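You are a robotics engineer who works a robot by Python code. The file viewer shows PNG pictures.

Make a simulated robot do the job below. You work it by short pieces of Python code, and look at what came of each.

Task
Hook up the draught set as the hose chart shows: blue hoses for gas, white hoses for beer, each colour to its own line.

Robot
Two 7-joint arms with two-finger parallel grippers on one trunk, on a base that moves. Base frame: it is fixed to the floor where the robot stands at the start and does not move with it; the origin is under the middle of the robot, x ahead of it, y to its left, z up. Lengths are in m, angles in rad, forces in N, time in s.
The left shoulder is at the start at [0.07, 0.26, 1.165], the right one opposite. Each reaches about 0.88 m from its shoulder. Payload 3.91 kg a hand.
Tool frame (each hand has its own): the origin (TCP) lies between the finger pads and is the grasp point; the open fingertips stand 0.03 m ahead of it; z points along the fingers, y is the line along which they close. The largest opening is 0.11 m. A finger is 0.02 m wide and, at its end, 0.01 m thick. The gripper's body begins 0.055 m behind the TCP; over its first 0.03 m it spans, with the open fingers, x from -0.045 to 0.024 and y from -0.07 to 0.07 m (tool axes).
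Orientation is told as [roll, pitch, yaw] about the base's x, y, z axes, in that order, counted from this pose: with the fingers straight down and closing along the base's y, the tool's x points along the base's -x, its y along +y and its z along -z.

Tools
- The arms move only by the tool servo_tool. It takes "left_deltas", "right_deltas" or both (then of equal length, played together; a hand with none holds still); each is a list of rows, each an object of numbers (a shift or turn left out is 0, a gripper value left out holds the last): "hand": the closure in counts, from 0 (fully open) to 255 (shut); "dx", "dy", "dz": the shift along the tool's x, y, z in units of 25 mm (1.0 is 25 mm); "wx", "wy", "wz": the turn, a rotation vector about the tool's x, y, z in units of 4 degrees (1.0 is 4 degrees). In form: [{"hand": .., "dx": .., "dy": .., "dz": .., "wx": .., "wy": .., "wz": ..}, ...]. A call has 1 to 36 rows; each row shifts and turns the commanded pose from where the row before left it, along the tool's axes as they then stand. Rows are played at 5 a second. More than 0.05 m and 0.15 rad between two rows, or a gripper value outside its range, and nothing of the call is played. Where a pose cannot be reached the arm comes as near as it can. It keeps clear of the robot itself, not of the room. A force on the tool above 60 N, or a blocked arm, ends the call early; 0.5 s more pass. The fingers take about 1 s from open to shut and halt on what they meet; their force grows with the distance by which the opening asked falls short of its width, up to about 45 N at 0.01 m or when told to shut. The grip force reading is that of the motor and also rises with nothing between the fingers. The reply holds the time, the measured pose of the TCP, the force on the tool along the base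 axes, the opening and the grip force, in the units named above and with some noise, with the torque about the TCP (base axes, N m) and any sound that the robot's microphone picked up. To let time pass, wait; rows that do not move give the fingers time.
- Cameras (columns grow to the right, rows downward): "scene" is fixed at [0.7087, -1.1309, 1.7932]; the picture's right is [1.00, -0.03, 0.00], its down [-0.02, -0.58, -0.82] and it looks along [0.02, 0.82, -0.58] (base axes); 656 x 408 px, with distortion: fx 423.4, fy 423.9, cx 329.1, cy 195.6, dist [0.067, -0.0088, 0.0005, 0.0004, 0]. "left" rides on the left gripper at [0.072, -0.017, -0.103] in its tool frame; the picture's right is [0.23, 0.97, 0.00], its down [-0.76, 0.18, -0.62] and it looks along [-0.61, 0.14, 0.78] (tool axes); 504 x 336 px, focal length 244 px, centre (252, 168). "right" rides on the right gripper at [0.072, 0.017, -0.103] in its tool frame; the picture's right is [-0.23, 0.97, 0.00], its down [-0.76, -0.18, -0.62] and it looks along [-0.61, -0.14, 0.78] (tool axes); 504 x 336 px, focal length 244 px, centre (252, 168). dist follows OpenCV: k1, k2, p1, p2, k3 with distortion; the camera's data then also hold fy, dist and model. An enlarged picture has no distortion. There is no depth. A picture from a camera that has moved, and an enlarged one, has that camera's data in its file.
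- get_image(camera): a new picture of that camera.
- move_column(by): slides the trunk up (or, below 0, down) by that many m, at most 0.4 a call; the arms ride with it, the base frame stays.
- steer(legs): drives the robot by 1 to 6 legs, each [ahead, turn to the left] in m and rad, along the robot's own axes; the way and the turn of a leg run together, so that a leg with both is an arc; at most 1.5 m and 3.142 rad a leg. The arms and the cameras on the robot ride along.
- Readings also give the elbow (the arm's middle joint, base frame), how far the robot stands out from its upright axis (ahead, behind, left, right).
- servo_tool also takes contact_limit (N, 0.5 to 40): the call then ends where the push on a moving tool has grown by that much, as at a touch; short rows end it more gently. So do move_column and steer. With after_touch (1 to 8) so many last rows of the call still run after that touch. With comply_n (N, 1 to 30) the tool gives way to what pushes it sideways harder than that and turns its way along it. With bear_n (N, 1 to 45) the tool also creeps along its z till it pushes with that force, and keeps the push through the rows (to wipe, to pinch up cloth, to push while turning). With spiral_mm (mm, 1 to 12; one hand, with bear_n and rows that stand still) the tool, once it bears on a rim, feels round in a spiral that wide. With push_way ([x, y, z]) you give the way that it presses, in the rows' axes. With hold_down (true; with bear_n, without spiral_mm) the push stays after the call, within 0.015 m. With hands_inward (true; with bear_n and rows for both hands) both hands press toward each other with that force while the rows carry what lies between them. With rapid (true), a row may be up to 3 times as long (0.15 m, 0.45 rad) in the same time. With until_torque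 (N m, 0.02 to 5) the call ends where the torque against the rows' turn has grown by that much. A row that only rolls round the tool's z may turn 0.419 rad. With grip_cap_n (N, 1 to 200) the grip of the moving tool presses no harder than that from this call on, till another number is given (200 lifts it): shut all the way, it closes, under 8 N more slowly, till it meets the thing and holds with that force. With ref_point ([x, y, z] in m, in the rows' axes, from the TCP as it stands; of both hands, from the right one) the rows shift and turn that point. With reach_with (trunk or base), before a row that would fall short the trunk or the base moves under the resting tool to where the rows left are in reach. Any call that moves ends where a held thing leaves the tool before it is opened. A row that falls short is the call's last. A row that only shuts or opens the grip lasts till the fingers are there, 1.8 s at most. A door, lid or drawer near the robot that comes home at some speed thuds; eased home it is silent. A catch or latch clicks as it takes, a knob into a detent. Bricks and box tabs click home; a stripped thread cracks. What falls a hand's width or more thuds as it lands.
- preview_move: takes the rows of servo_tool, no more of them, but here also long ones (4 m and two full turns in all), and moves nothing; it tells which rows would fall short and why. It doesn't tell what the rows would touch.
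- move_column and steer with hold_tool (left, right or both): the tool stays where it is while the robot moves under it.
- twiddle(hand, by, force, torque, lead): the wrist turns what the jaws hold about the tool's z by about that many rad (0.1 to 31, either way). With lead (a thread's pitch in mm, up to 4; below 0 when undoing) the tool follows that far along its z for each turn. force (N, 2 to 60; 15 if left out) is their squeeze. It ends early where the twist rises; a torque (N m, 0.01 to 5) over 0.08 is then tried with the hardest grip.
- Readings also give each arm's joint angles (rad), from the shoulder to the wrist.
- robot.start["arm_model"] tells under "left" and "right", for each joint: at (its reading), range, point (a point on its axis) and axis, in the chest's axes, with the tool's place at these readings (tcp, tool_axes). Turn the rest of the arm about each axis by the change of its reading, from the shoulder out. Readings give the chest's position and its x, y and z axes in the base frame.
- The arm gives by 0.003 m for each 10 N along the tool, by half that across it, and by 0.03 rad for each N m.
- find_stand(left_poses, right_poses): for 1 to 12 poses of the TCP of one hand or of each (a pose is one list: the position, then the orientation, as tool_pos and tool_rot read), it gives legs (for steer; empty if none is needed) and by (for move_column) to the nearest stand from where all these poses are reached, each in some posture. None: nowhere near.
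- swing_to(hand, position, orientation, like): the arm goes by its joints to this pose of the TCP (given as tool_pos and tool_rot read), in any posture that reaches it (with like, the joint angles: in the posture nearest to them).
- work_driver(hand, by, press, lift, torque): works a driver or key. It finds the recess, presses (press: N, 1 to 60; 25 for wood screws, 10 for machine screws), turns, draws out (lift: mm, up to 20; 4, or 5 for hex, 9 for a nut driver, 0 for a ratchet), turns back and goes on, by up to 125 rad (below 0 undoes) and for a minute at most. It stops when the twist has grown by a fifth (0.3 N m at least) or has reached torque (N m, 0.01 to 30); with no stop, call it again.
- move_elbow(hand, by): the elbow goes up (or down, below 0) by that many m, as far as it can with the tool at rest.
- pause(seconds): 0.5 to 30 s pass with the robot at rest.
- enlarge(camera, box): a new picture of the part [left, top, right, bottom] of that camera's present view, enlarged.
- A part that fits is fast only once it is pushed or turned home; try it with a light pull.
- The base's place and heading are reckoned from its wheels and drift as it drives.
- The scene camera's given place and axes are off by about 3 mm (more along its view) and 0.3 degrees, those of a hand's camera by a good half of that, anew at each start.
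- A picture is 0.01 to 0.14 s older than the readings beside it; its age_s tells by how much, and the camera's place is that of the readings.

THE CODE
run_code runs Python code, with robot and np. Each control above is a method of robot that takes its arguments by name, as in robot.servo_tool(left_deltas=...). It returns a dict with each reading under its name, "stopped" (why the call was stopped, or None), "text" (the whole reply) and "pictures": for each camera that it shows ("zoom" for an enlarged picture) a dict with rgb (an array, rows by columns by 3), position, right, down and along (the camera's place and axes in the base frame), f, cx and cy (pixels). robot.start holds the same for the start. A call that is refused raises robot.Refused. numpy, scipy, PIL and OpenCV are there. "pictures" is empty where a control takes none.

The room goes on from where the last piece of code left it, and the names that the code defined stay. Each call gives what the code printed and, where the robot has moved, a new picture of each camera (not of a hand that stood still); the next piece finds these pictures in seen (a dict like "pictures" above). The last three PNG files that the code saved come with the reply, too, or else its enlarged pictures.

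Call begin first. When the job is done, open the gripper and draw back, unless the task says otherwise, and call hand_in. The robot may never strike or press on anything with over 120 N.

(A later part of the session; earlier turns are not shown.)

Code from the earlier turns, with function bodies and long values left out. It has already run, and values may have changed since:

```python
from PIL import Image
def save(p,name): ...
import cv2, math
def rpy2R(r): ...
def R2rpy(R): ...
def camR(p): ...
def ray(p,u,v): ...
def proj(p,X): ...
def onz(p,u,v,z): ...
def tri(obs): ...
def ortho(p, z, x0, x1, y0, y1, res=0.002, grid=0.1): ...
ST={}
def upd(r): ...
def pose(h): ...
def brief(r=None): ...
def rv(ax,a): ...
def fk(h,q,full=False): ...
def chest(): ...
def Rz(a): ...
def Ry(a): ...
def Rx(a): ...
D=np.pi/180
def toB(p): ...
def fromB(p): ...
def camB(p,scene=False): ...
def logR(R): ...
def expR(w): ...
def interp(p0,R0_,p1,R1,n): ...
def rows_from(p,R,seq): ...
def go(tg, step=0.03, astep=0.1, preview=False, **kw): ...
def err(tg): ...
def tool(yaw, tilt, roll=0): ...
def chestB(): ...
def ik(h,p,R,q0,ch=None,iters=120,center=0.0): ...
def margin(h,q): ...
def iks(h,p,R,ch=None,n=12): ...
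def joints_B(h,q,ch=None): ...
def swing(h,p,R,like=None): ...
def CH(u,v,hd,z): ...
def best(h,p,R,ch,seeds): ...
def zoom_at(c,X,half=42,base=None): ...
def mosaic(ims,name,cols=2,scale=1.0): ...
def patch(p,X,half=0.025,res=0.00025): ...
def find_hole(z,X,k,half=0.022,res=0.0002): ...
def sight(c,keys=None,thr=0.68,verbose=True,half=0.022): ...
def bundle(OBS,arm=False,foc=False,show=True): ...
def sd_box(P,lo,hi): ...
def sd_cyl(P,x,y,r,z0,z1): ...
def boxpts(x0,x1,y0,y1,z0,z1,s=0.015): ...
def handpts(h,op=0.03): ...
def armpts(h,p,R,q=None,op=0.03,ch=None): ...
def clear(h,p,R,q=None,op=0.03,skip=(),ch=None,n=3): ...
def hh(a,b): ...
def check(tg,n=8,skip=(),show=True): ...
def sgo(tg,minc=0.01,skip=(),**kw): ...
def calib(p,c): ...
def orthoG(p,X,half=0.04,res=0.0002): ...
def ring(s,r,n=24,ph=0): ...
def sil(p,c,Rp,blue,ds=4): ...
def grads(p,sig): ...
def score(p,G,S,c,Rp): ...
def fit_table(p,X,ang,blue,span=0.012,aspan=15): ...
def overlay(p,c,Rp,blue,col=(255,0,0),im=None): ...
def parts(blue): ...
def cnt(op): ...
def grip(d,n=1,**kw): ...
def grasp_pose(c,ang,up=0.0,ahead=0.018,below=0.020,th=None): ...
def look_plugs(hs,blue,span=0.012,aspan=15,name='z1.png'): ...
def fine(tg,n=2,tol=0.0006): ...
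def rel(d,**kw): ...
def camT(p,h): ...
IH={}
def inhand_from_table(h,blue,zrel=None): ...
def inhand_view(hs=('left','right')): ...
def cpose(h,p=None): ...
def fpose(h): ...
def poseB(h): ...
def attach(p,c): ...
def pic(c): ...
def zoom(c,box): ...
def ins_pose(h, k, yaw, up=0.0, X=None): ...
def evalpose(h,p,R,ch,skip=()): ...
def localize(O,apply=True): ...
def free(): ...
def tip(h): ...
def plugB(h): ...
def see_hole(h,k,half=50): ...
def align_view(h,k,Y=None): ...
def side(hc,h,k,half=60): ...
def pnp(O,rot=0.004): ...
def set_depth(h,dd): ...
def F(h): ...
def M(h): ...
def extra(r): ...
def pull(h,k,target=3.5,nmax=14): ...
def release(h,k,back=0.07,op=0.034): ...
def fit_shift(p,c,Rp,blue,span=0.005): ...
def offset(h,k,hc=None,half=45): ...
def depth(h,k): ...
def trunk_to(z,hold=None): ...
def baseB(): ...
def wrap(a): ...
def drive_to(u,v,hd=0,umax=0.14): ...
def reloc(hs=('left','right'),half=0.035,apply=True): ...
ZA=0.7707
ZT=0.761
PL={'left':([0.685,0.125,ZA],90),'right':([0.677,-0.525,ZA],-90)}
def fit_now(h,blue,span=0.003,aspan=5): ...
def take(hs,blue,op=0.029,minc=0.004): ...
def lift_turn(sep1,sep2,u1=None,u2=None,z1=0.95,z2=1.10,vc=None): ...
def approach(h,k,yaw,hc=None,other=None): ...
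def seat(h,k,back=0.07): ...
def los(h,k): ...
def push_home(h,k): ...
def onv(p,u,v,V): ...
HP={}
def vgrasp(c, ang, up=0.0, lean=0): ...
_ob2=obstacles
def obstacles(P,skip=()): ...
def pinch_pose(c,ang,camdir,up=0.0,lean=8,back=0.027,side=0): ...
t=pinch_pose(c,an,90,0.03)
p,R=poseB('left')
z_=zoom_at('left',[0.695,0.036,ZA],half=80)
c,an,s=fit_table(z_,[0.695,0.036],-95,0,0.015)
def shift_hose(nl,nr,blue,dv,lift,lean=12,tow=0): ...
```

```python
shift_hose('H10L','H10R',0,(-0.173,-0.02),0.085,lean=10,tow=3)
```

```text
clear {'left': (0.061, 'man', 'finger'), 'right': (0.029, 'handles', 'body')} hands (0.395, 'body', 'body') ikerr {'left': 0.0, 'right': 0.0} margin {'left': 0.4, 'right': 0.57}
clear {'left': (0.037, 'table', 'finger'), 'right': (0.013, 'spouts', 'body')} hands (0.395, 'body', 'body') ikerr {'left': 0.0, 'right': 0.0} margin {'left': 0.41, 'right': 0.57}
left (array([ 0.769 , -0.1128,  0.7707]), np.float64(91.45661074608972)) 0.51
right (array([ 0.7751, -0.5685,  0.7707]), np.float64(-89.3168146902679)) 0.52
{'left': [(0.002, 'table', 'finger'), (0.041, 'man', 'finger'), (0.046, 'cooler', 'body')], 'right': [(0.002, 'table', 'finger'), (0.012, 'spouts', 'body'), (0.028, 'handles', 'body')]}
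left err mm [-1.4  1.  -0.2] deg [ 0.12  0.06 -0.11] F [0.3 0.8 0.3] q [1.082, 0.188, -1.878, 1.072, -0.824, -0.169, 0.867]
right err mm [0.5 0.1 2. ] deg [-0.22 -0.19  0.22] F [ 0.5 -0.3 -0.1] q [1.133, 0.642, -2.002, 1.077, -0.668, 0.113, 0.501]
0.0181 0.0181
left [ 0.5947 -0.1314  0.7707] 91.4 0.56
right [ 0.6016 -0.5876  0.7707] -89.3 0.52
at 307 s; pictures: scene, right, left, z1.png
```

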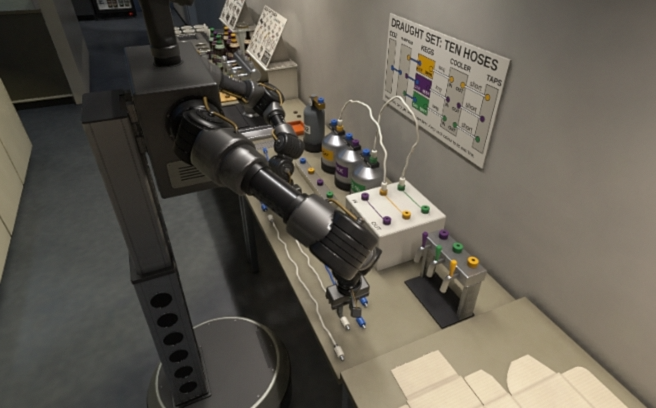

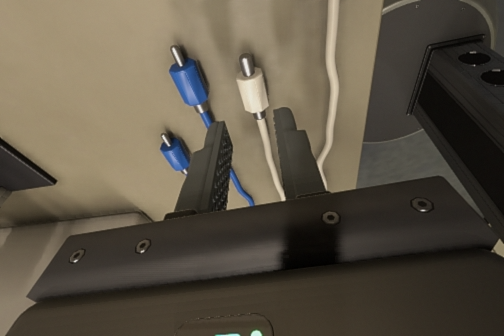

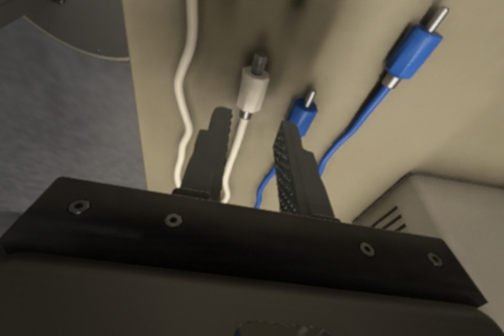

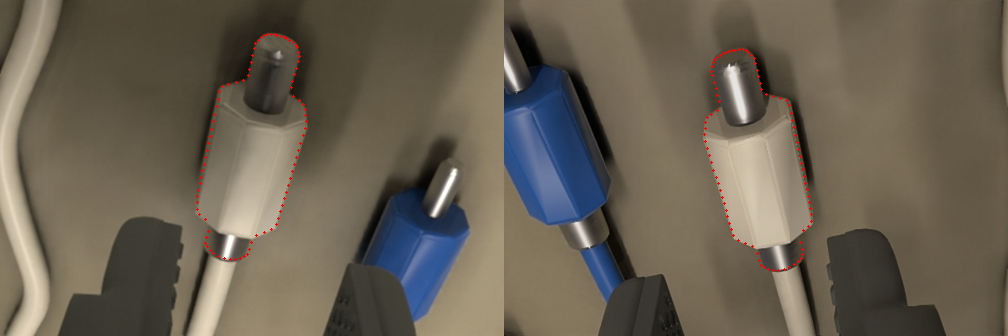

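```python
def travel_pose(z=1.06,x=0.47):
    b=baseB();Q=Rz(b[2]*D);o=np.r_[b[:2],0]
    sgo({'left':(o+Q@[x,0.26,z],Q@tool(-55,25)),'right':(o+Q@[x,-0.26,z],Q@tool(55,25))})
rel({h:[0,0,0.08] for h in('left','right')})
trunk_to(1.43);travel_pose(1.10)
drive_to(0.24,-0.325)
sgo({'left':([0.69,-0.06,1.04],tool(-45,25)),'right':([0.69,-0.56,1.06],tool(45,25))})
reloc();Image.fromarray(np.zeros((4,4,3),np.uint8)).save('z1.png')
```

```text
clear {'left': (0.177, 'cooler', 'finger'), 'right': (0.156, 'cooler', 'finger')} hands (0.399, 'body', 'body') ikerr {'left': 0.0, 'right': 0.0} margin {'left': 0.29, 'right': 0.41}
drove [[0.0, -1.55], [0.12, 0.0], [0.0, 1.55], [0.1, 0.0]] None [ 0.2332 -0.3277 -1.8702]
clear {'left': (0.171, 'cooler', 'finger'), 'right': (0.152, 'handles', 'finger')} hands (0.377, 'body', 'body') ikerr {'left': 0.0, 'right': 0.0} margin {'left': 0.4, 'right': 0.39}
left kPb(-0.8,2.5) kGg(1.1,2.1) mG(-0.6,1.3) oP(3.8,-4.0)
right mB(-0.6,2.8) mY(-0.3,4.0) mG(0.2,4.0) iP(1.7,5.3) oY(3.1,6.3) oG(2.8,5.6) tP(1.2,4.4) tG(1.7,4.4) tY(2.0,4.4)
localize shift mm [ 0.2 -3.2 -0.7] deg -0.09 res mm [1.  1.1 1.8 2.1 0.8 0.3 0.3 0.6 1.4 0.9 0.9 1.1 1.3]
at 325 s; pictures: scene, right, left
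```

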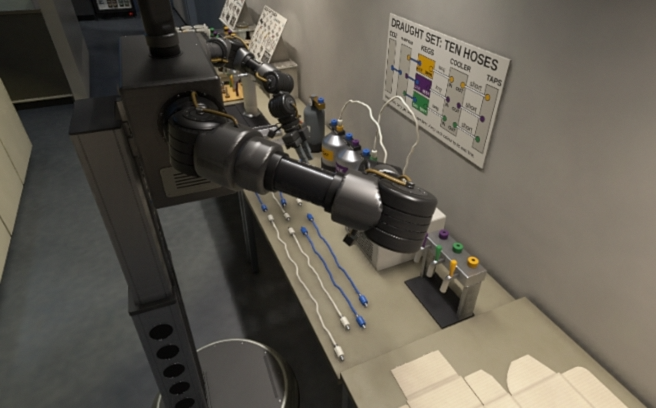

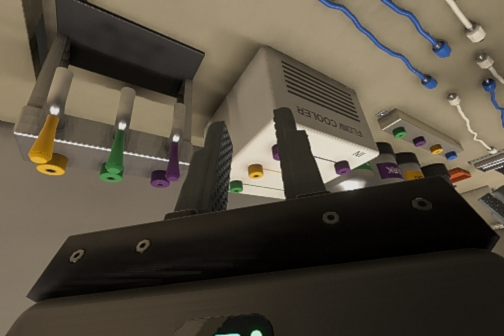

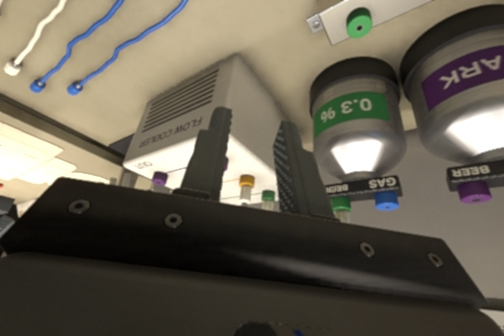

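```python
def hover(h,blue,span=0.008,aspan=10):
    c,an=PL[h]
    sgo({h:(np.r_[c[:2],0.92],tool(an+180,-10))});sgo({h:grasp_pose(c,an,0.045)});upd(robot.pause(seconds=0.5))
    s=fit_now(h,blue,span,aspan);print(h,'hover fit',PL[h][0],round(PL[h][1],1),round(s,2))
    if s<0.35: save(overlay(zoom_at(h,PL[h][0],half=70),PL[h][0],Rz(PL[h][1]*D),blue),'z1.png');raise RuntimeError('poor fit')
def upright(h,inward=0.012,up=0.03):
    c,an=PL[h];a=np.array([np.cos(an*D),np.sin(an*D),0]);rel({h:np.r_[-a[:2]*0.003,0.012]},step=0.006)
    R=tool(an+180,0);sgo({h:(c-a*inward+[0,0,up]-R@IH[h]['c'],R)},step=0.01,astep=0.06,minc=0.004)
PL['left']=HP['H8L'];PL['right']=HP['H8R']
sgo({'left':([0.68,-0.04,0.95],tool(-90,10)),'right':([0.68,-0.54,0.96],tool(90,0))})
hover('right',1)
if take(['right'],1): upright('right')
err({'right':poseB('right')})
```

```text
clear {'left': (0.138, 'mG', 'finger'), 'right': (0.119, 'cooler', 'body')} hands (0.378, 'body', 'body') ikerr {'left': 0.0, 'right': 0.0} margin {'left': 0.44, 'right': 0.43}
clear {'right': (0.071, 'cooler', 'body')} hands (0.364, 'wrist', 'j5') ikerr {'right': 0.0} margin {'right': 0.35}
clear {'right': (0.031, 'cooler', 'body')} hands (0.2, 'body', 'j5') ikerr {'right': 0.093} margin {'right': 0.02}
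Traceback (most recent call last):
  File "code69", line 12, in <module>
    hover('right',1)
    ~~~~~^^^^^^^^^^^
  File "code69", line 4, in hover
    sgo({h:(np.r_[c[:2],0.92],tool(an+180,-10))});sgo({h:grasp_pose(c,an,0.045)});upd(robot.pause(seconds=0.5))
                                                  ~~~^^^^^^^^^^^^^^^^^^^^^^^^^^^^
  File "code21", line 60, in sgo
    if c<minc or 'every row' not in pv: raise RuntimeError('not played: clearance %.3f; %s'%(c,pv))
                                        ^^^^^^^^^^^^^^^^^^^^^^^^^^^^^^^^^^^^^^^^^^^^^^^^^^^^^^^^^^^
RuntimeError: not played: clearance 0.031; right hand would fall short: row 7 (row 7: the arm would meet the robot's body; short by 0.008 m and 0.052 rad; another posture of the arm reaches the last pose; with reach_with the robot looks for a place from which the rows are in reach)
at 329 s; pictures: scene, right, left
```

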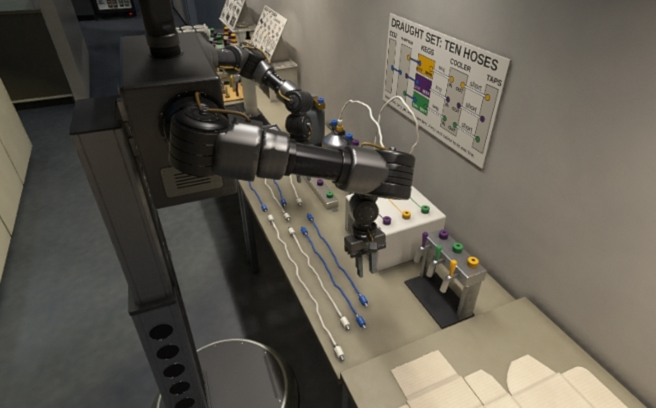

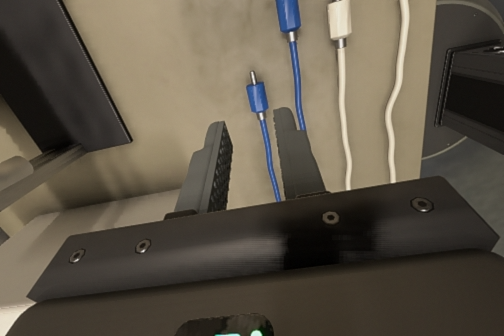

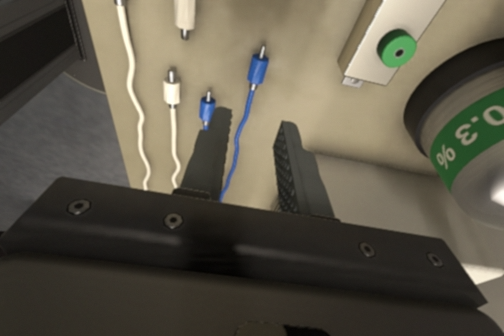

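```python
print(ST['right_joint angles'],ST['chest position'],baseB())
for up in(0.045,0.0):
    for q in iks('right',*grasp_pose(*PL['right'],up),n=25): print(up,np.round(q,2),round(margin('right',q),2),joints_B('right',q)[3])
b=baseB()
for hd in(-10,0,10,20):
    ch=CH(b[0],b[1],hd,1.425)
    for q in iks('right',*grasp_pose(*PL['right'],0.02),ch,n=10): print(hd,np.round(q,2),round(margin('right',q),2))
```

```text
[1.319, 0.265, -2.115, 1.543, -1.124, -0.281, 1.278] [0.3403, -0.2155, 1.4276] [ 0.2328 -0.3299 -1.9558]
0.045 [ 0.55 -0.02 -0.92  0.81 -0.77 -1.8  -0.07] 0.21 [ 0.5109 -0.5639  1.1162]
0.045 [ 0.52  0.   -1.29  0.89  0.54 -1.81 -1.13] 0.19 [ 0.4933 -0.5689  1.1044]
0.045 [ 0.51  0.02 -1.02  0.94 -0.34 -1.82 -0.44] 0.19 [ 0.4962 -0.5792  1.1056]
0.0 [ 0.56 -0.07 -1.12  0.62 -0.27 -1.6  -0.43] 0.33 [ 0.5079 -0.542   1.1168]
0.0 [ 0.52 -0.08 -1.16  0.64  0.15 -1.61 -0.79] 0.32 [ 0.4947 -0.5386  1.1087]
-10 [ 0.61 -0.22 -1.22  0.49 -0.11 -1.56 -0.63] 0.18
0 [ 0.58 -0.03 -0.99  0.68 -0.78 -1.68 -0.01] 0.33
0 [ 0.52  0.02 -1.04  0.84 -0.32 -1.74 -0.42] 0.27
0 [ 0.5   0.01 -1.18  0.85  0.28 -1.74 -0.9 ] 0.26
10 [ 0.38  0.18 -0.86  1.07 -0.36 -1.84 -0.36] 0.16
10 [ 0.41  0.2  -1.11  1.07  0.37 -1.84 -0.9 ] 0.16
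20 [ 0.23  0.32 -0.74  1.27 -0.17 -1.89 -0.47] 0.11
20 [ 0.27  0.35 -0.96  1.25  0.35 -1.9  -0.82] 0.11
20 [ 0.36 -0.38  0.46  0.92  1.44 -0.27 -2.66] 0.02
at 329 s; pictures: none, as the robot has not moved
```

```python
sgo({'right':(np.r_[PL['right'][0][:2],0.86],tool(90,-10))})
print(ST['right_joint angles'],toB(ST['right_elbow']))
r=upd(robot.move_elbow(hand='right',by=-0.25));print(r['stopped'],ST['right_joint angles'],toB(ST['right_elbow']))
t={'right':grasp_pose(*PL['right'],0.045)};check(t);print(go(t,preview=True))
```

```text
clear {'right': (0.05, 'cooler', 'body')} hands (0.365, 'wrist', 'j5') ikerr {'right': 0.0} margin {'right': 0.35}
[1.204, 0.204, -2.171, 1.332, -1.004, -0.276, 1.173] [ 0.6369 -0.6533  1.2804]
None [0.78, 0.293, -1.232, 1.19, -1.438, -0.838, 0.735] [ 0.5615 -0.6822  1.1722]
clear {'right': (0.031, 'cooler', 'body')} hands (0.232, 'body', 'j5') ikerr {'right': 0.0} margin {'right': 0.02}
right hand would fall short: row 7 (row 7: the arm would meet the robot's body; short by 0.003 m and 0.052 rad; another posture of the arm reaches the last pose; with reach_with the robot looks for a place from which the rows are in reach)
at 331 s; pictures: scene, right
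```

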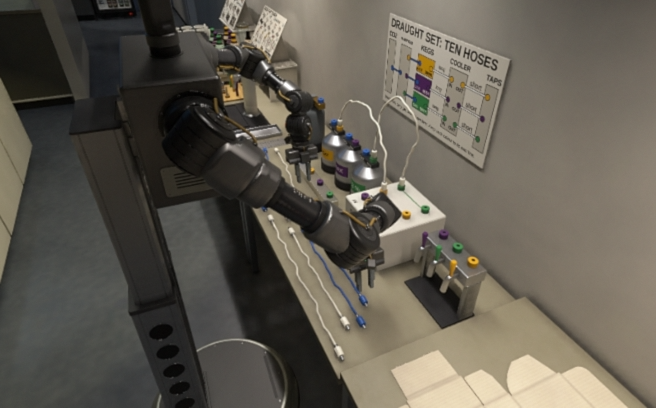

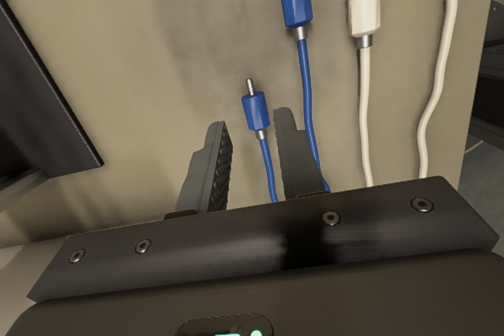

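```python
def swing_check(h,q1,n=12):
    q0=np.array(ST[h+'_joint angles']);c,C=chestB();w=(9,);o='left' if h=='right' else 'right';A=armpts(o,*poseB(o),np.array(ST[o+'_joint angles']),ST[o+'_opening']);wh=(9,)
    for t in np.linspace(0,1,n):
        q=q0+(np.array(q1)-q0)*t;p,R=fk(h,q);p,R=C@p+c,C@R;w=min(w,clear(h,p,R,q,ST[h+'_opening'])[0]);wh=min(wh,hh(armpts(h,p,R,q),A))
    print('swing clearance',w,wh);return min(w[0],wh[0])
sgo({'right':([0.64,-0.56,0.86],tool(90,-10))})
t=(np.array([0.64,-0.56,0.86]),tool(90,-38))
q,e=ik('right',*t,[0.5,0.05,-1.0,1.0,-0.3,-1.8,-0.45],center=0.3);print(q,e)
if e<1e-3 and swing_check('right',q)>0.04:
    swing('right',*t,like=q);err({'right':t})
for up in(0.045,0.016,0):
    t={'right':grasp_pose(*PL['right'],up)};check(t);print(go(t,preview=True))
```

```text
clear {'right': (0.057, 'cooler', 'body')} hands (0.374, 'body', 'wrist') ikerr {'right': 0.0} margin {'right': 0.02}
[ 0.3361  0.246  -0.967   1.4274 -0.1054 -1.9269 -0.6771] 5.6562257850247715e-06
swing clearance (0.037, 'cooler', 'body') (0.306, 'wrist', 'body')
clear {'right': (0.031, 'cooler', 'body')} hands (0.222, 'body', 'j5') ikerr {'right': 0.0} margin {'right': 0.02}
right hand would fall short: row 7 (row 7: joint 5 at its end (1 is at the shoulder); short by 0.005 m and 0.052 rad; the last pose is in reach with the trunk moved by -0.05 m; with reach_with the robot looks for a place from which the rows are in reach)
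clear {'right': (0.017, 'table', 'finger')} hands (0.243, 'body', 'j5') ikerr {'right': 0.0} margin {'right': 0.02}
right hand would fall short: row 7 (row 7: the arm would meet the robot's body; short by 0.006 m and 0.035 rad; another posture of the arm reaches the last pose; with reach_with the robot looks for a place from which the rows are in reach)
clear {'right': (0.001, 'table', 'finger')} hands (0.261, 'body', 'wrist') ikerr {'right': 0.0} margin {'right': 0.02}
right hand would fall short: row 7 (row 7: the arm would meet the robot's body; short by 0.006 m and 0.035 rad; another posture of the arm reaches the last pose; with reach_with the robot looks for a place from which the rows are in reach)
at 332 s; pictures: scene, right
```

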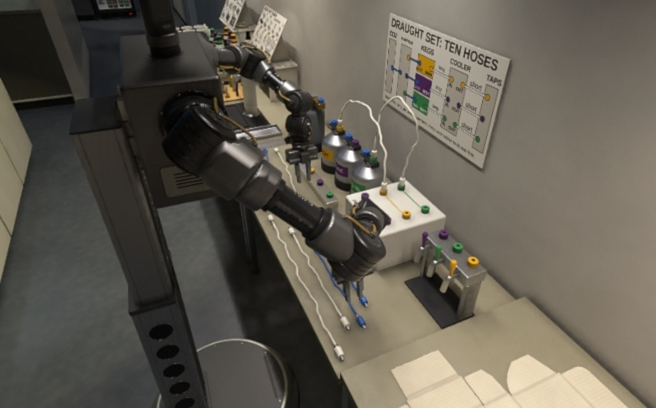

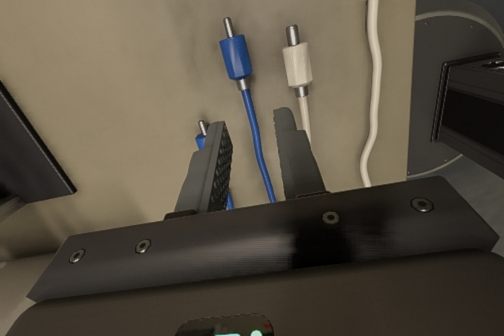

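```python
THH={'left':45,'right':45}
def below_(th): return 0.03*np.sin(th*D)+0.01*np.cos(th*D)-0.0086
def ahead_(th): return 0.03*np.cos(th*D)+0.01*np.sin(th*D)-0.0103
def gpose(h,up=0.0,th=None):
    th=THH[h] if th is None else th;return grasp_pose(*PL[h],up,ahead_(th),below_(th),th)
def take(hs,blue,op=0.029,minc=0.004):
    grip({h:op for h in hs})
    sgo({h:gpose(h,0.016) for h in hs},minc=minc);upd(robot.pause(seconds=0.5));ims=[]
    for h in hs:
        s=fit_now(h,blue);go({h:gpose(h,0.014)});e=np.linalg.norm(logR(poseB(h)[1].T@gpose(h)[1]))/D
        r=rel({h:[0,0,-0.022]},step=0.002,contact_limit=3);zt=poseB(h)[0][2]
        s2=fit_now(h,blue);p,R=poseB(h);g=gpose(h)[0]
        print(h,'touch z off mm %.1f'%((zt-g[2])*1000),'plug',PL[h][0],round(PL[h][1],1),'scores',round(s,2),round(s2,2),'lateral',np.round((g-p)[:2]*1000,1),'ang err',round(e,1))
        if zt>g[2]+0.002: print('TOO HIGH');return False
        rel({h:np.r_[(g-p)[:2],0.001]});zz=(zt+0.001+poseB(h)[0][2])/2
        grip({h:0});ims.append(inhand_from_table(h,blue,0.5*below_(THH[h])+0.5*(zz-ZA)));print('opening',ST[h+'_opening'],ST[h+'_gripper_force'])
    mosaic(ims,'z1.png');return True
sgo({'right':([0.68,-0.54,0.87],tool(90,-10))})
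upd(robot.move_elbow(hand='right',by=0.12));print(ST['right_joint angles'])
for th in(45,48,50,53):
    print(th,[go({'right':gpose('right',up,th)},preview=True)[:90] for up in(0.035,0)])
```

```text
clear {'right': (0.062, 'cooler', 'body')} hands (0.376, 'body', 'wrist') ikerr {'right': 0.0} margin {'right': 0.03}
[1.375, 0.084, -2.541, 1.471, -0.747, -0.138, 1.421]
45 ["right hand would fall short: row 7 (row 7: the arm can't take that pose from this posture;", "right hand would fall short: row 7 (row 7: the arm would meet the robot's body; short by 0"]
48 ['every row is in reach', 'every row is in reach']
50 ['every row is in reach', 'every row is in reach']
53 ['every row is in reach', 'every row is in reach']
at 335 s; pictures: scene, right
```

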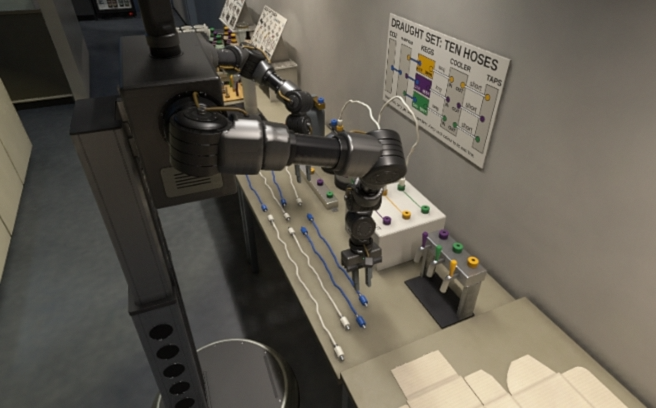

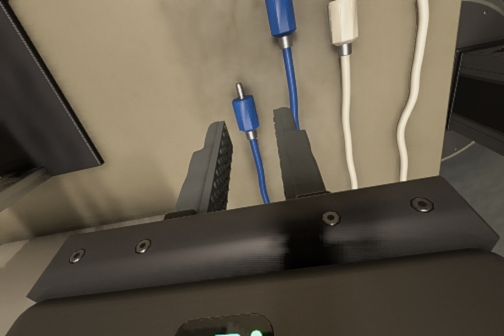

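```python
def hover(h,blue,span=0.008,aspan=10,pre=True):
    c,an=PL[h]
    if pre: sgo({h:(np.r_[c[:2],0.89],tool(an+180,-10))})
    for th in(45,48,51,54):
        if all('every row' in go({h:gpose(h,up,th-2)},preview=True) for up in(0.035,0)): break
    else: raise RuntimeError('no grip angle in reach')
    THH[h]=th;sgo({h:gpose(h,0.035)});upd(robot.pause(seconds=0.5))
    s=fit_now(h,blue,span,aspan);print(h,'theta',th,'hover fit',PL[h][0],round(PL[h][1],1),round(s,2))
    if s<0.35: save({'rgb':overlay(zoom_at(h,PL[h][0],half=70),PL[h][0],Rz(PL[h][1]*D),blue)},'z1.png');raise RuntimeError('poor fit')
grip({'right':0.034})
hover('right',1,pre=False)
if take(['right'],1): upright('right')
```

```text
clear {'right': (0.031, 'cooler', 'body')} hands (0.208, 'body', 'j5') ikerr {'right': 0.0} margin {'right': 0.02}
right theta 51 hover fit [ 0.6916 -0.5346  0.7707] -89.7 0.57
clear {'right': (0.017, 'table', 'finger')} hands (0.201, 'body', 'j5') ikerr {'right': 0.086} margin {'right': 0.02}
STOPPED stopped in row 11 (right hand): the force on the tool changed by as much as was asked; the commanded pose now lies on the row's line, as far along as the tool got
right touch z off mm -2.0 plug [ 0.6902 -0.5344  0.7707] -89.7 scores 0.56 0.58 lateral [-0.3  0.3] ang err 0.3
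right in hand [-0.      0.      0.0261] [0.775  0.0035 0.6319] 0.47
opening 0.0177 44.9
clear {'right': (0.015, 'table', 'finger')} hands (0.28, 'body', 'wrist') ikerr {'right': 0.0} margin {'right': 0.16}
at 351 s; pictures: scene, right, z1.png
```

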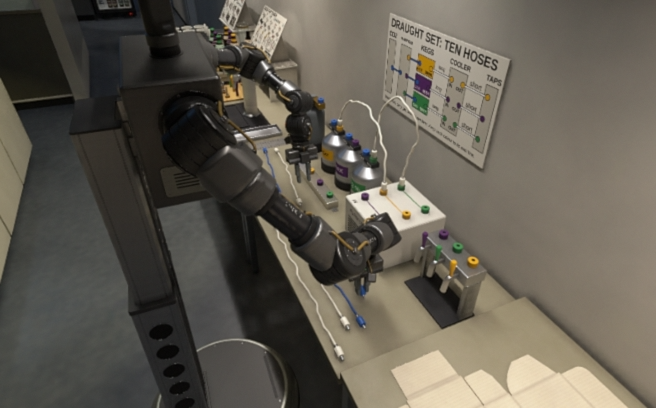

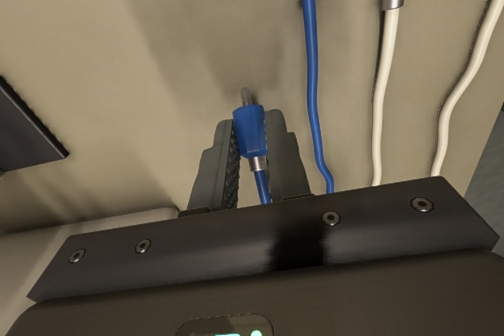

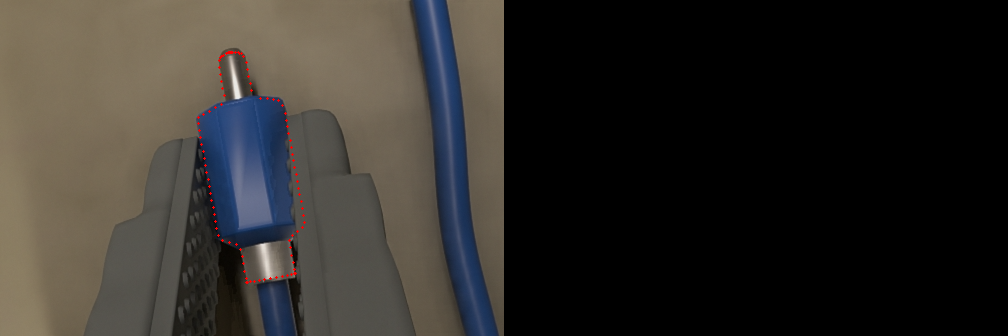

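```python
grip({'left':0.034})
hover('left',1,span=0.014)
take(['left'],1)
```

```text
clear {'left': (0.065, 'cooler', 'body')} hands (0.3, 'wrist', 'wrist') ikerr {'left': 0.0} margin {'left': 0.29}
clear {'left': (0.031, 'cooler', 'body')} hands (0.129, 'j5', 'wrist') ikerr {'left': 0.0} margin {'left': 0.03}
left theta 45 hover fit [ 0.6905 -0.0825  0.7707] 90.1 0.54
clear {'left': (0.017, 'table', 'finger')} hands (0.122, 'j5', 'wrist') ikerr {'left': 0.0} margin {'left': 0.02}
STOPPED stopped in row 11 (left hand): the force on the tool changed by as much as was asked; the commanded pose now lies on the row's line, as far along as the tool got
left touch z off mm -1.7 plug [ 0.6907 -0.0817  0.7707] 90.2 scores 0.54 0.53 lateral [-0.3  1.1] ang err 0.4
left in hand [-0.0009  0.0004  0.0262] [0.7088 0.0031 0.7054] 0.44
opening 0.0176 45.1
at 363 s; pictures: scene, left, z1.png
```

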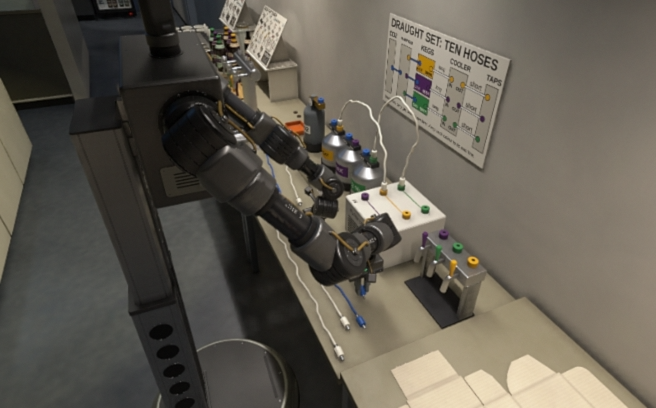

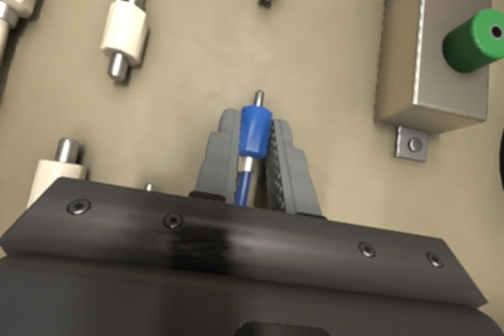

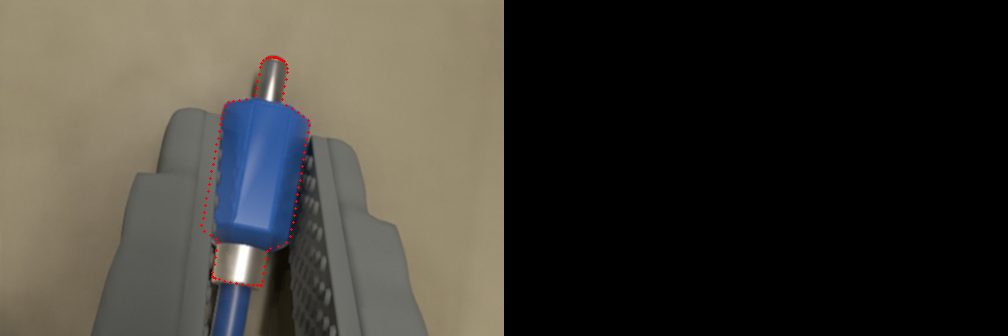

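```python
def insR(h,yaw):
    a=IH[h]['R'][:,0];return tool(yaw,math.atan2(a[0],a[2])/D)
def lift_short(u1,u2,z1=0.95,z2=1.08):
    vm=(plugB('left')[0][1]+plugB('right')[0][1])/2
    sgo({'left':([u1,vm+0.20,z1],tool(-90,0)),'right':([u1,vm-0.20,z1],tool(90,0))},step=0.012,astep=0.06)
    sgo({'left':([u2,vm+0.15,z2],insR('left',-50)),'right':([u2,vm-0.15,z2],insR('right',50))},step=0.012,astep=0.06)
upright('left')
lift_short(0.67,0.70)
mosaic(inhand_view(),'z1.png')
for u,hd in((0.235,20),(0.235,30),(0.30,20),(0.30,30),(0.30,40)):
    ch=CH(u,-0.33,hd,1.33);print(u,hd,[evalpose('left',*ins_pose('left','kGg',y,-0.013),ch,['kGg'])[:2] for y in(-30,-45)],[evalpose('right',*ins_pose('right','mG',y,-0.013),ch,['mG'])[:2] for y in(5,20)])
```

```text
clear {'left': (0.013, 'table', 'finger')} hands (0.189, 'j5', 'wrist') ikerr {'left': 0.0} margin {'left': 0.09}
clear {'left': (0.053, 'table', 'finger'), 'right': (0.051, 'cooler', 'body')} hands (0.284, 'wrist', 'wrist') ikerr {'left': 0.0, 'right': 0.0} margin {'left': 0.02, 'right': 0.02}
clear {'left': (0.113, 'cooler', 'finger'), 'right': (0.108, 'cooler', 'finger')} hands (0.226, 'body', 'body') ikerr {'left': 0.0, 'right': 0.0} margin {'left': 0.11, 'right': 0.08}
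0.235 20 [(0.58, (0.024, 'kGb', 'finger')), (0.44, (0.024, 'kegG', 'finger'))] [(-1, -1), (0.18, (0.021, 'man', 'finger'))]
0.235 30 [(0.06, (0.024, 'kGb', 'finger')), (-1, -1)] [(0.27, (0.021, 'man', 'finger')), (0.42, (0.021, 'man', 'finger'))]
0.3 20 [(0.69, (0.024, 'kGb', 'finger')), (0.64, (0.024, 'kegG', 'finger'))] [(0.03, (0.021, 'man', 'finger')), (0.19, (0.021, 'man', 'finger'))]
0.3 30 [(0.49, (0.024, 'kGb', 'finger')), (0.39, (0.024, 'kegG', 'finger'))] [(0.26, (0.021, 'man', 'finger')), (0.39, (0.021, 'man', 'finger'))]
0.3 40 [(0.12, (0.024, 'kGb', 'finger')), (-1, -1)] [(0.39, (0.021, 'man', 'finger')), (0.55, (0.021, 'man', 'finger'))]
at 374 s; pictures: scene, right, left, z1.png
```

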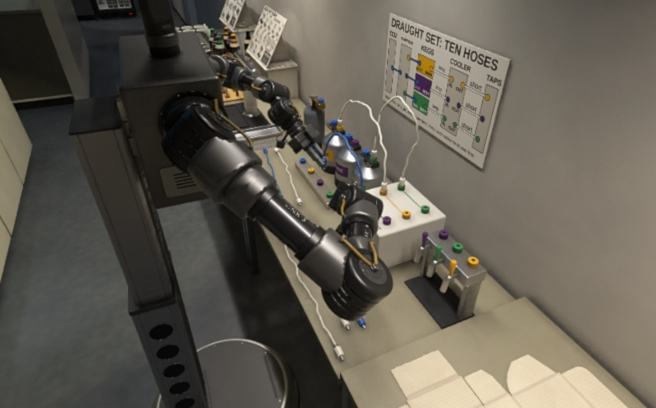

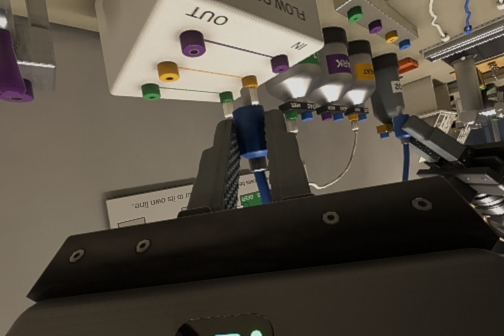

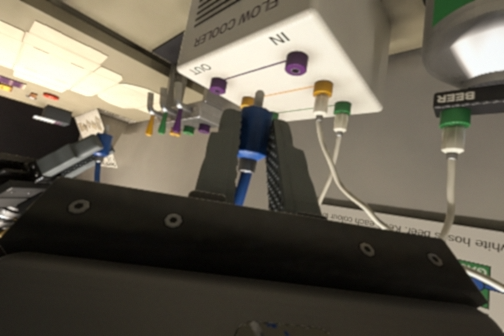

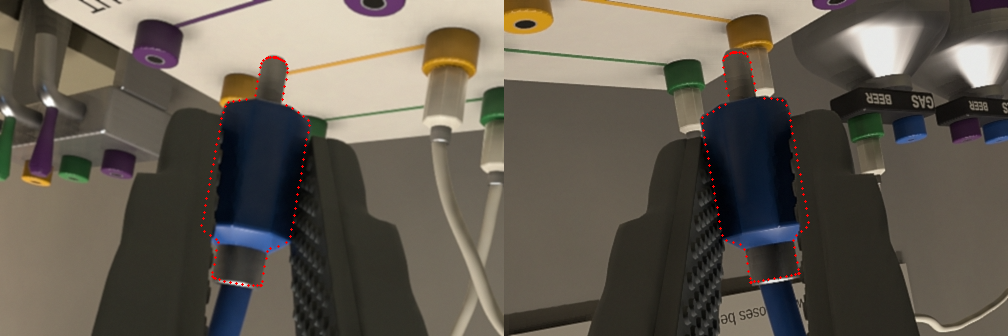

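```python
upd(robot.move_elbow(hand='right',by=0.15));print(ST['right_joint angles'],toB(ST['right_elbow']))
b=baseB();r=upd(robot.steer(legs=[[0,(45-b[2])*D],[0.10,0],[0,-17*D]]));print(r['stopped'],baseB(),poseB('left')[0],poseB('right')[0])
sgo({'left':([0.78,0.10,1.08],insR('left',-40)),'right':([0.76,-0.17,1.06],insR('right',45))},step=0.012,astep=0.06)
trunk_to(1.35,'both');reloc()
save(zoom('scene',[260,50,490,250]),'z1.png')
```

```text
[1.48, 0.684, -2.309, 2.152, 0.141, -0.607, 1.426] [ 0.5913 -0.8234  1.3798]
None [ 0.3024 -0.2607 27.265 ] [0.6275 0.1179 1.0808] [ 0.775  -0.1425  1.0801]
clear {'left': (0.152, 'kPg', 'finger'), 'right': (0.116, 'cooler', 'finger')} hands (0.184, 'body', 'body') ikerr {'left': 0.0, 'right': 0.0} margin {'left': 0.37, 'right': 0.02}
left kPg(3.4,-1.3) kPb(3.5,-2.1) iP(3.0,-6.3) oY(4.7,-10.5) oG(5.2,-9.3)
right kYg(-4.7,-10.5) kPg(-0.1,-0.6)
localize shift mm [-0.5  1.3 -1.1] deg -0.07 res mm [0.5 0.4 0.8 1.5 1.2 2.6 1.3]
at 386 s; pictures: scene, right, left, z1.png
```

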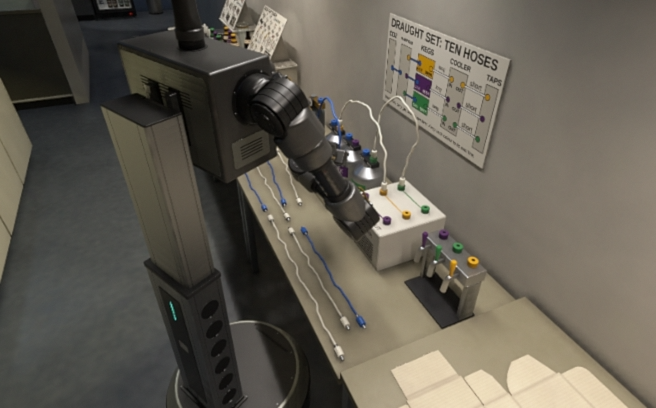

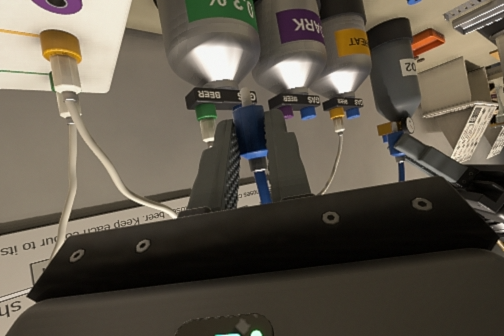

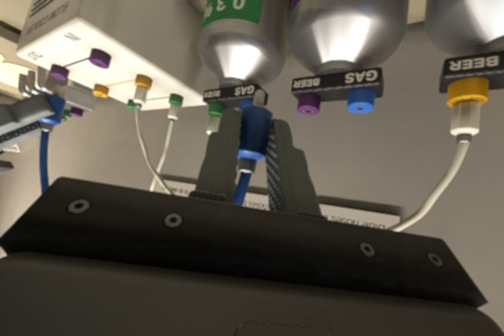

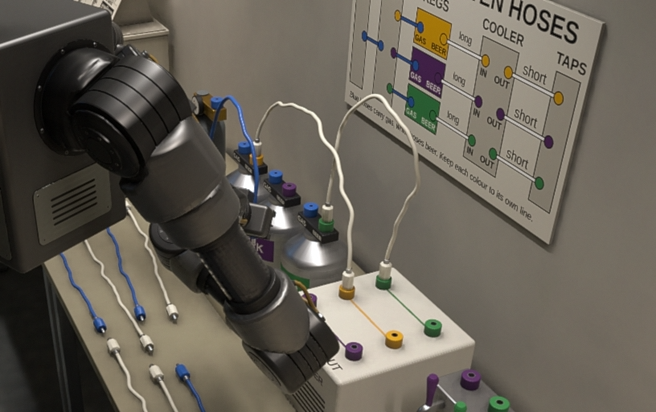

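```python
def actual(h,skip=()):
    return clear(h,*poseB(h),np.array(ST[h+'_joint angles']),ST[h+'_opening'],skip)
def armclear(h):
    P,r,nm=armpts(h,*poseB(h),np.array(ST[h+'_joint angles']));P,r,nm=P[-6:],r[-6:],nm[-6:];o=obstacles(P)
    return min((round(float((d-r).min()),3),k,nm[int(np.argmin(d-r))]) for k,d in o.items())
for h in('left','right'): print(h,ST[h+'_joint angles'],toB(ST[h+'_elbow']),armclear(h))
def sgo(tg,minc=0.01,skip=(),seg=0.10,show=False,**kw):
    c=check(tg,skip=skip,show=show);pv=go(tg,preview=True,**{k:v for k,v in kw.items() if k in('step','astep')})
    if c<minc or 'every row' not in pv:
        check(tg,skip=skip);raise RuntimeError('not played: clearance %.3f; %s'%(c,pv))
    n=max(1,max(int(np.ceil(np.linalg.norm(np.array(p)-poseB(h)[0])/seg)) for h,(p,R) in tg.items()))
    if min(armclear(h)[0] for h in tg)>0.25: n=max(1,n//2)
    path={h:interp(*poseB(h),np.array(p,float),R,n) for h,(p,R) in tg.items()}
    for i in range(n):
        r=go({h:path[h][i] for h in tg},**kw)
        if r['stopped']: break
        for h in tg:
            a=armclear(h)
            if a[0]<0.06 and a[2] in('elbow','fore','upper'):
                print('raising elbow',h,a);upd(robot.move_elbow(hand=h,by=0.12));a=armclear(h)
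                if a[0]<0.025: raise RuntimeError('arm too near: %s'%(a,))
    return r
upd(robot.move_elbow(hand='right',by=0.2))
for h in('right',): print(h,ST[h+'_joint angles'],toB(ST[h+'_elbow']),armclear(h))
```

```text
left [1.089, 0.613, -1.258, 1.627, -0.841, -0.127, 1.147] [0.4213 0.3117 1.2694] (0.298, 'co2b', 'j5')
right [0.374, 0.419, -1.304, 2.304, 1.468, -1.271, -0.433] [ 0.6661 -0.5043  1.0818] (0.141, 'cooler', 'elbow')
right [0.374, 0.419, -1.304, 2.304, 1.468, -1.271, -0.431] [ 0.6661 -0.5043  1.0818] (0.141, 'cooler', 'elbow')
at 387 s; pictures: scene
```

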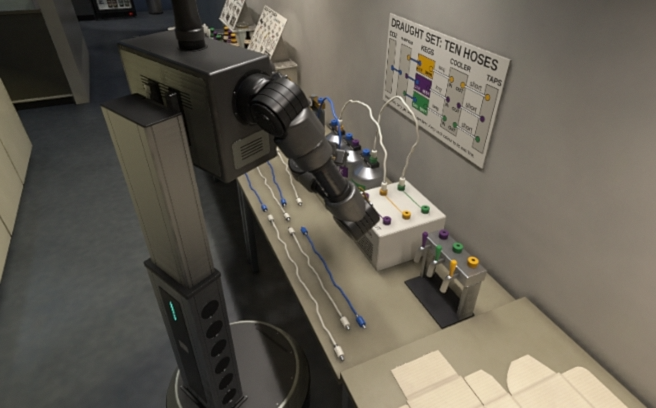

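```python
for t in ({'right':([0.79,-0.15,1.02],insR('right',50))},{'right':([0.76,-0.17,1.04],insR('right',75))},{'right':ins_pose('right','mG',20,0.025)},{'right':ins_pose('right','mG',20,-0.015)},{'right':ins_pose('right','mG',10,-0.015)}):
    check(t,skip=['mG']);print(go(t,preview=True)[:200])
```

```text
clear {'right': (0.084, 'cooler', 'finger')} hands (0.181, 'body', 'body') ikerr {'right': 0.0} margin {'right': 0.24}
every row is in reach
clear {'right': (0.099, 'cooler', 'finger')} hands (0.191, 'body', 'body') ikerr {'right': 0.0} margin {'right': 0.22}
right hand would fall short: row 1, 2, 3 (row 1: the arm can't take that pose from this posture; short by 0.003 m and 0.07 rad; another posture of the arm reaches the last pose; with reach_with the ro
clear {'right': (0.058, 'cooler', 'body')} hands (0.107, 'finger', 'body') ikerr {'right': 0.0} margin {'right': 0.11}
every row is in reach
clear {'right': (0.019, 'man', 'finger')} hands (0.127, 'finger', 'body') ikerr {'right': 0.0} margin {'right': 0.17}
every row is in reach
clear {'right': (0.019, 'man', 'finger')} hands (0.12, 'finger', 'body') ikerr {'right': 0.0} margin {'right': 0.07}
right hand would fall short: row 9 (row 9: the arm would meet the robot's body; short by 0.03 m and 0.07 rad; another posture of the arm reaches the last pose; with reach_with the robot looks for a pl
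at 387 s; pictures: scene
```

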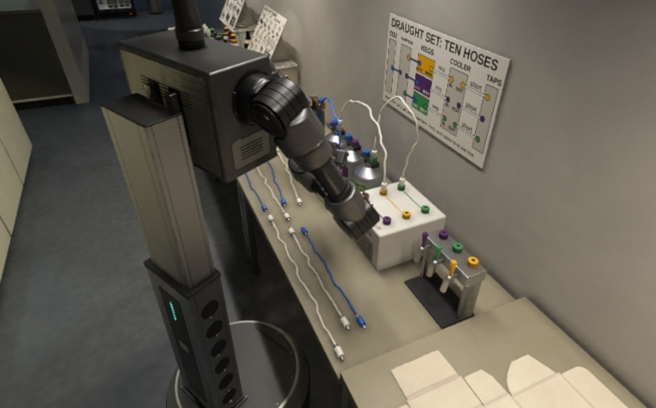

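```python
sgo({'left':ins_pose('left','kGg',-42,0.055),'right':([0.78,-0.17,1.03],insR('right',45))},step=0.012,astep=0.06,show=True)
ims=approach('left','kGg',-42,'right');print(F('left'),F('right'))
mosaic(ims,'z1.png')
save(zoom('scene',[260,50,490,250]),'z2.png')
```

```text
clear {'left': (0.036, 'kGb', 'finger'), 'right': (0.086, 'cooler', 'finger')} hands (0.151, 'body', 'finger') ikerr {'left': 0.0, 'right': 0.0} margin {'left': 0.46, 'right': 0.17}
left kGg own lat 0.6 dep -1.1 (s 0.89, hole-map [ 0.1 -0.4]); side 12.4 (plug shift [-0.5 -5.2  1.2] s 0.18, hole s 0.35) [side unused] -> offset [-0.6  1.2] height 25.5
left kGg own lat 0.3 dep 0.6 (s 0.23, hole-map [-0.8 -0.3]); side 12.2 (plug shift [-1.9  5.2  1.1] s 0.13, hole s 0.11) [side unused] -> offset [ 0.7 -0.1] height 7.0
[-1.  -0.3 -0.6] [ 0.2  0.2 -1. ]
at 395 s; pictures: scene, right, left, z1.png, z2.png
```

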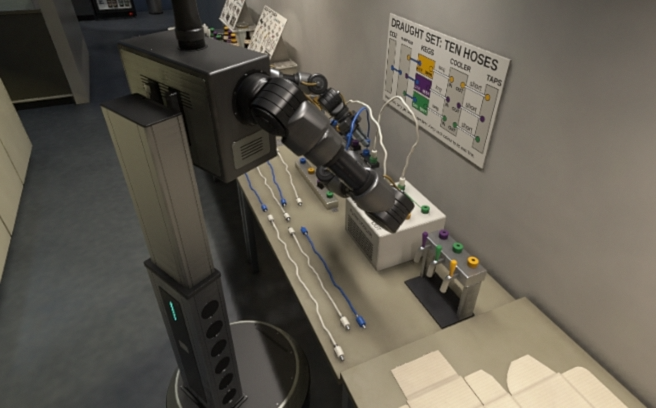

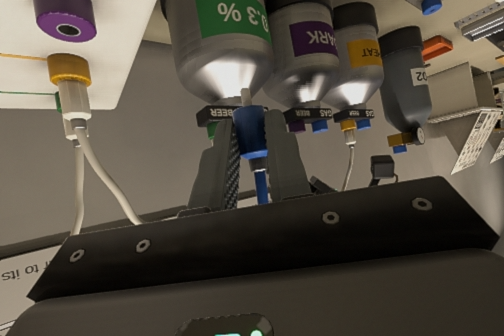

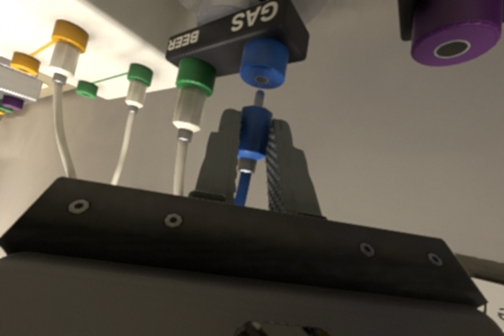

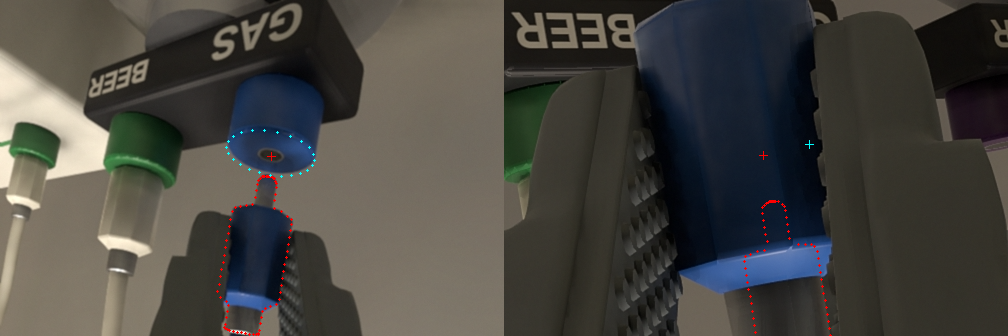

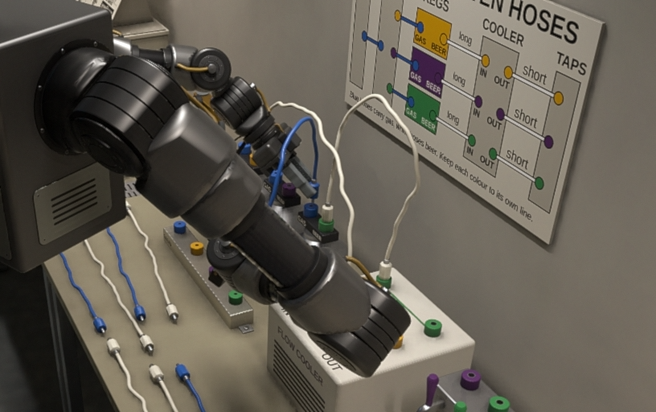

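```python
sgo({'right':([0.785,-0.15,1.03],insR('right',28))},step=0.012,astep=0.06);upd(robot.pause(seconds=0.5))
o,hz,s,ims=offset('left','kGg','right');o2,hz,s,ims2=offset('left','kGg','scene',half=55)
mosaic([ims[1],ims2[1][100:336,200:500]],'z1.png')
```

```text
left kGg own lat 0.6 dep 0.2 (s 0.75, hole-map [0.6 0.2]); side 2.9 (plug shift [ 0.8 -1.2 -1. ] s 0.10, hole s 0.10) [side unused] -> offset [0.6 0.4] height 6.9
left kGg own lat 0.6 dep 0.2 (s 0.23, hole-map [0.6 0.2]); side 2.1 (plug shift [ 1.8 -0.5  0.7] s 0.36, hole s 0.82) -> offset [ 1.8 -0.6] height 6.9
at 397 s; pictures: scene, right, z1.png
```

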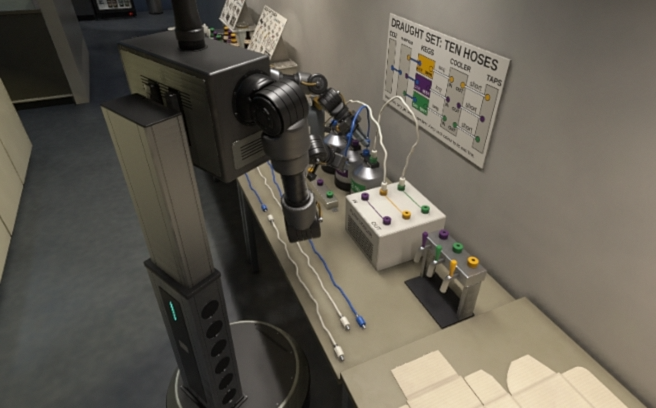

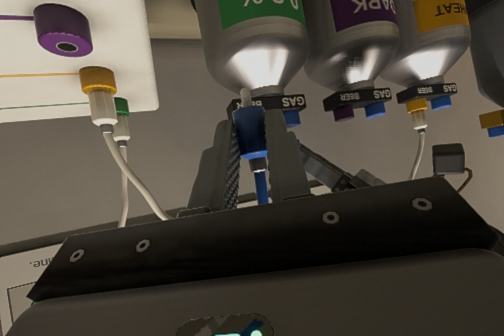

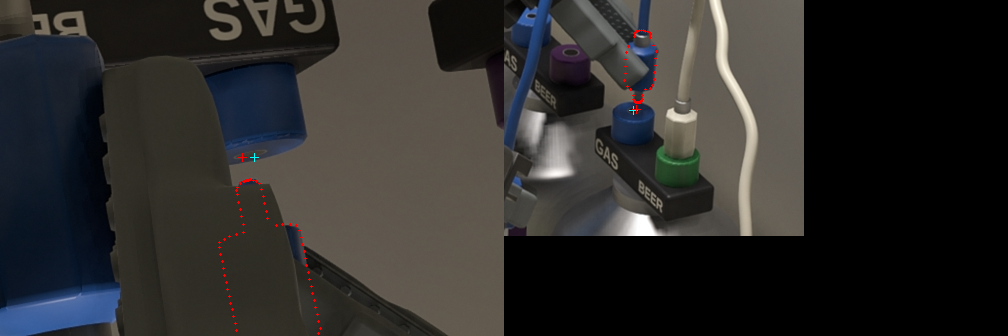

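```python
rel({'left':[-o2[0],-o2[1],0]});set_depth('left',0.0013);set_depth('right',0.0013)
_iht=inhand_from_table
def inhand_from_table(h,blue,zrel=None): return _iht(h,blue,zrel+0.0013)
a=seat('left','kGg',0.08)
mosaic([a],'z1.png',cols=1,scale=0.7)
save(zoom('scene',[260,50,490,250]),'z2.png')
```

```text
STOPPED stopped in row 7 (left hand): the force on the tool changed by as much as was asked; the commanded pose now lies on the row's line, as far along as the tool got
touch at -2.5 [-0.  -0.5  0.5]
push [(-3.0, 1.6), (-3.4, 2.7), (-5.8, 3.2), (-6.8, 4.9), (-8.3, 7.5), (-8.0, 11.8), (-8.6, 11.5), (-12.7, 9.9)] heard snap F [-1.3  0.1  9.9]
pull (depth mm, Fz) [(-11.9, 3.3), (-11.6, -3.2)] mean F [ 1.3 -2.1 -4.2]
released; F [ 0.6 -0.9  0. ] op 0.0336
F [-0.7  0.2  0.5]
at 413 s; pictures: scene, left, z1.png, z2.png
```

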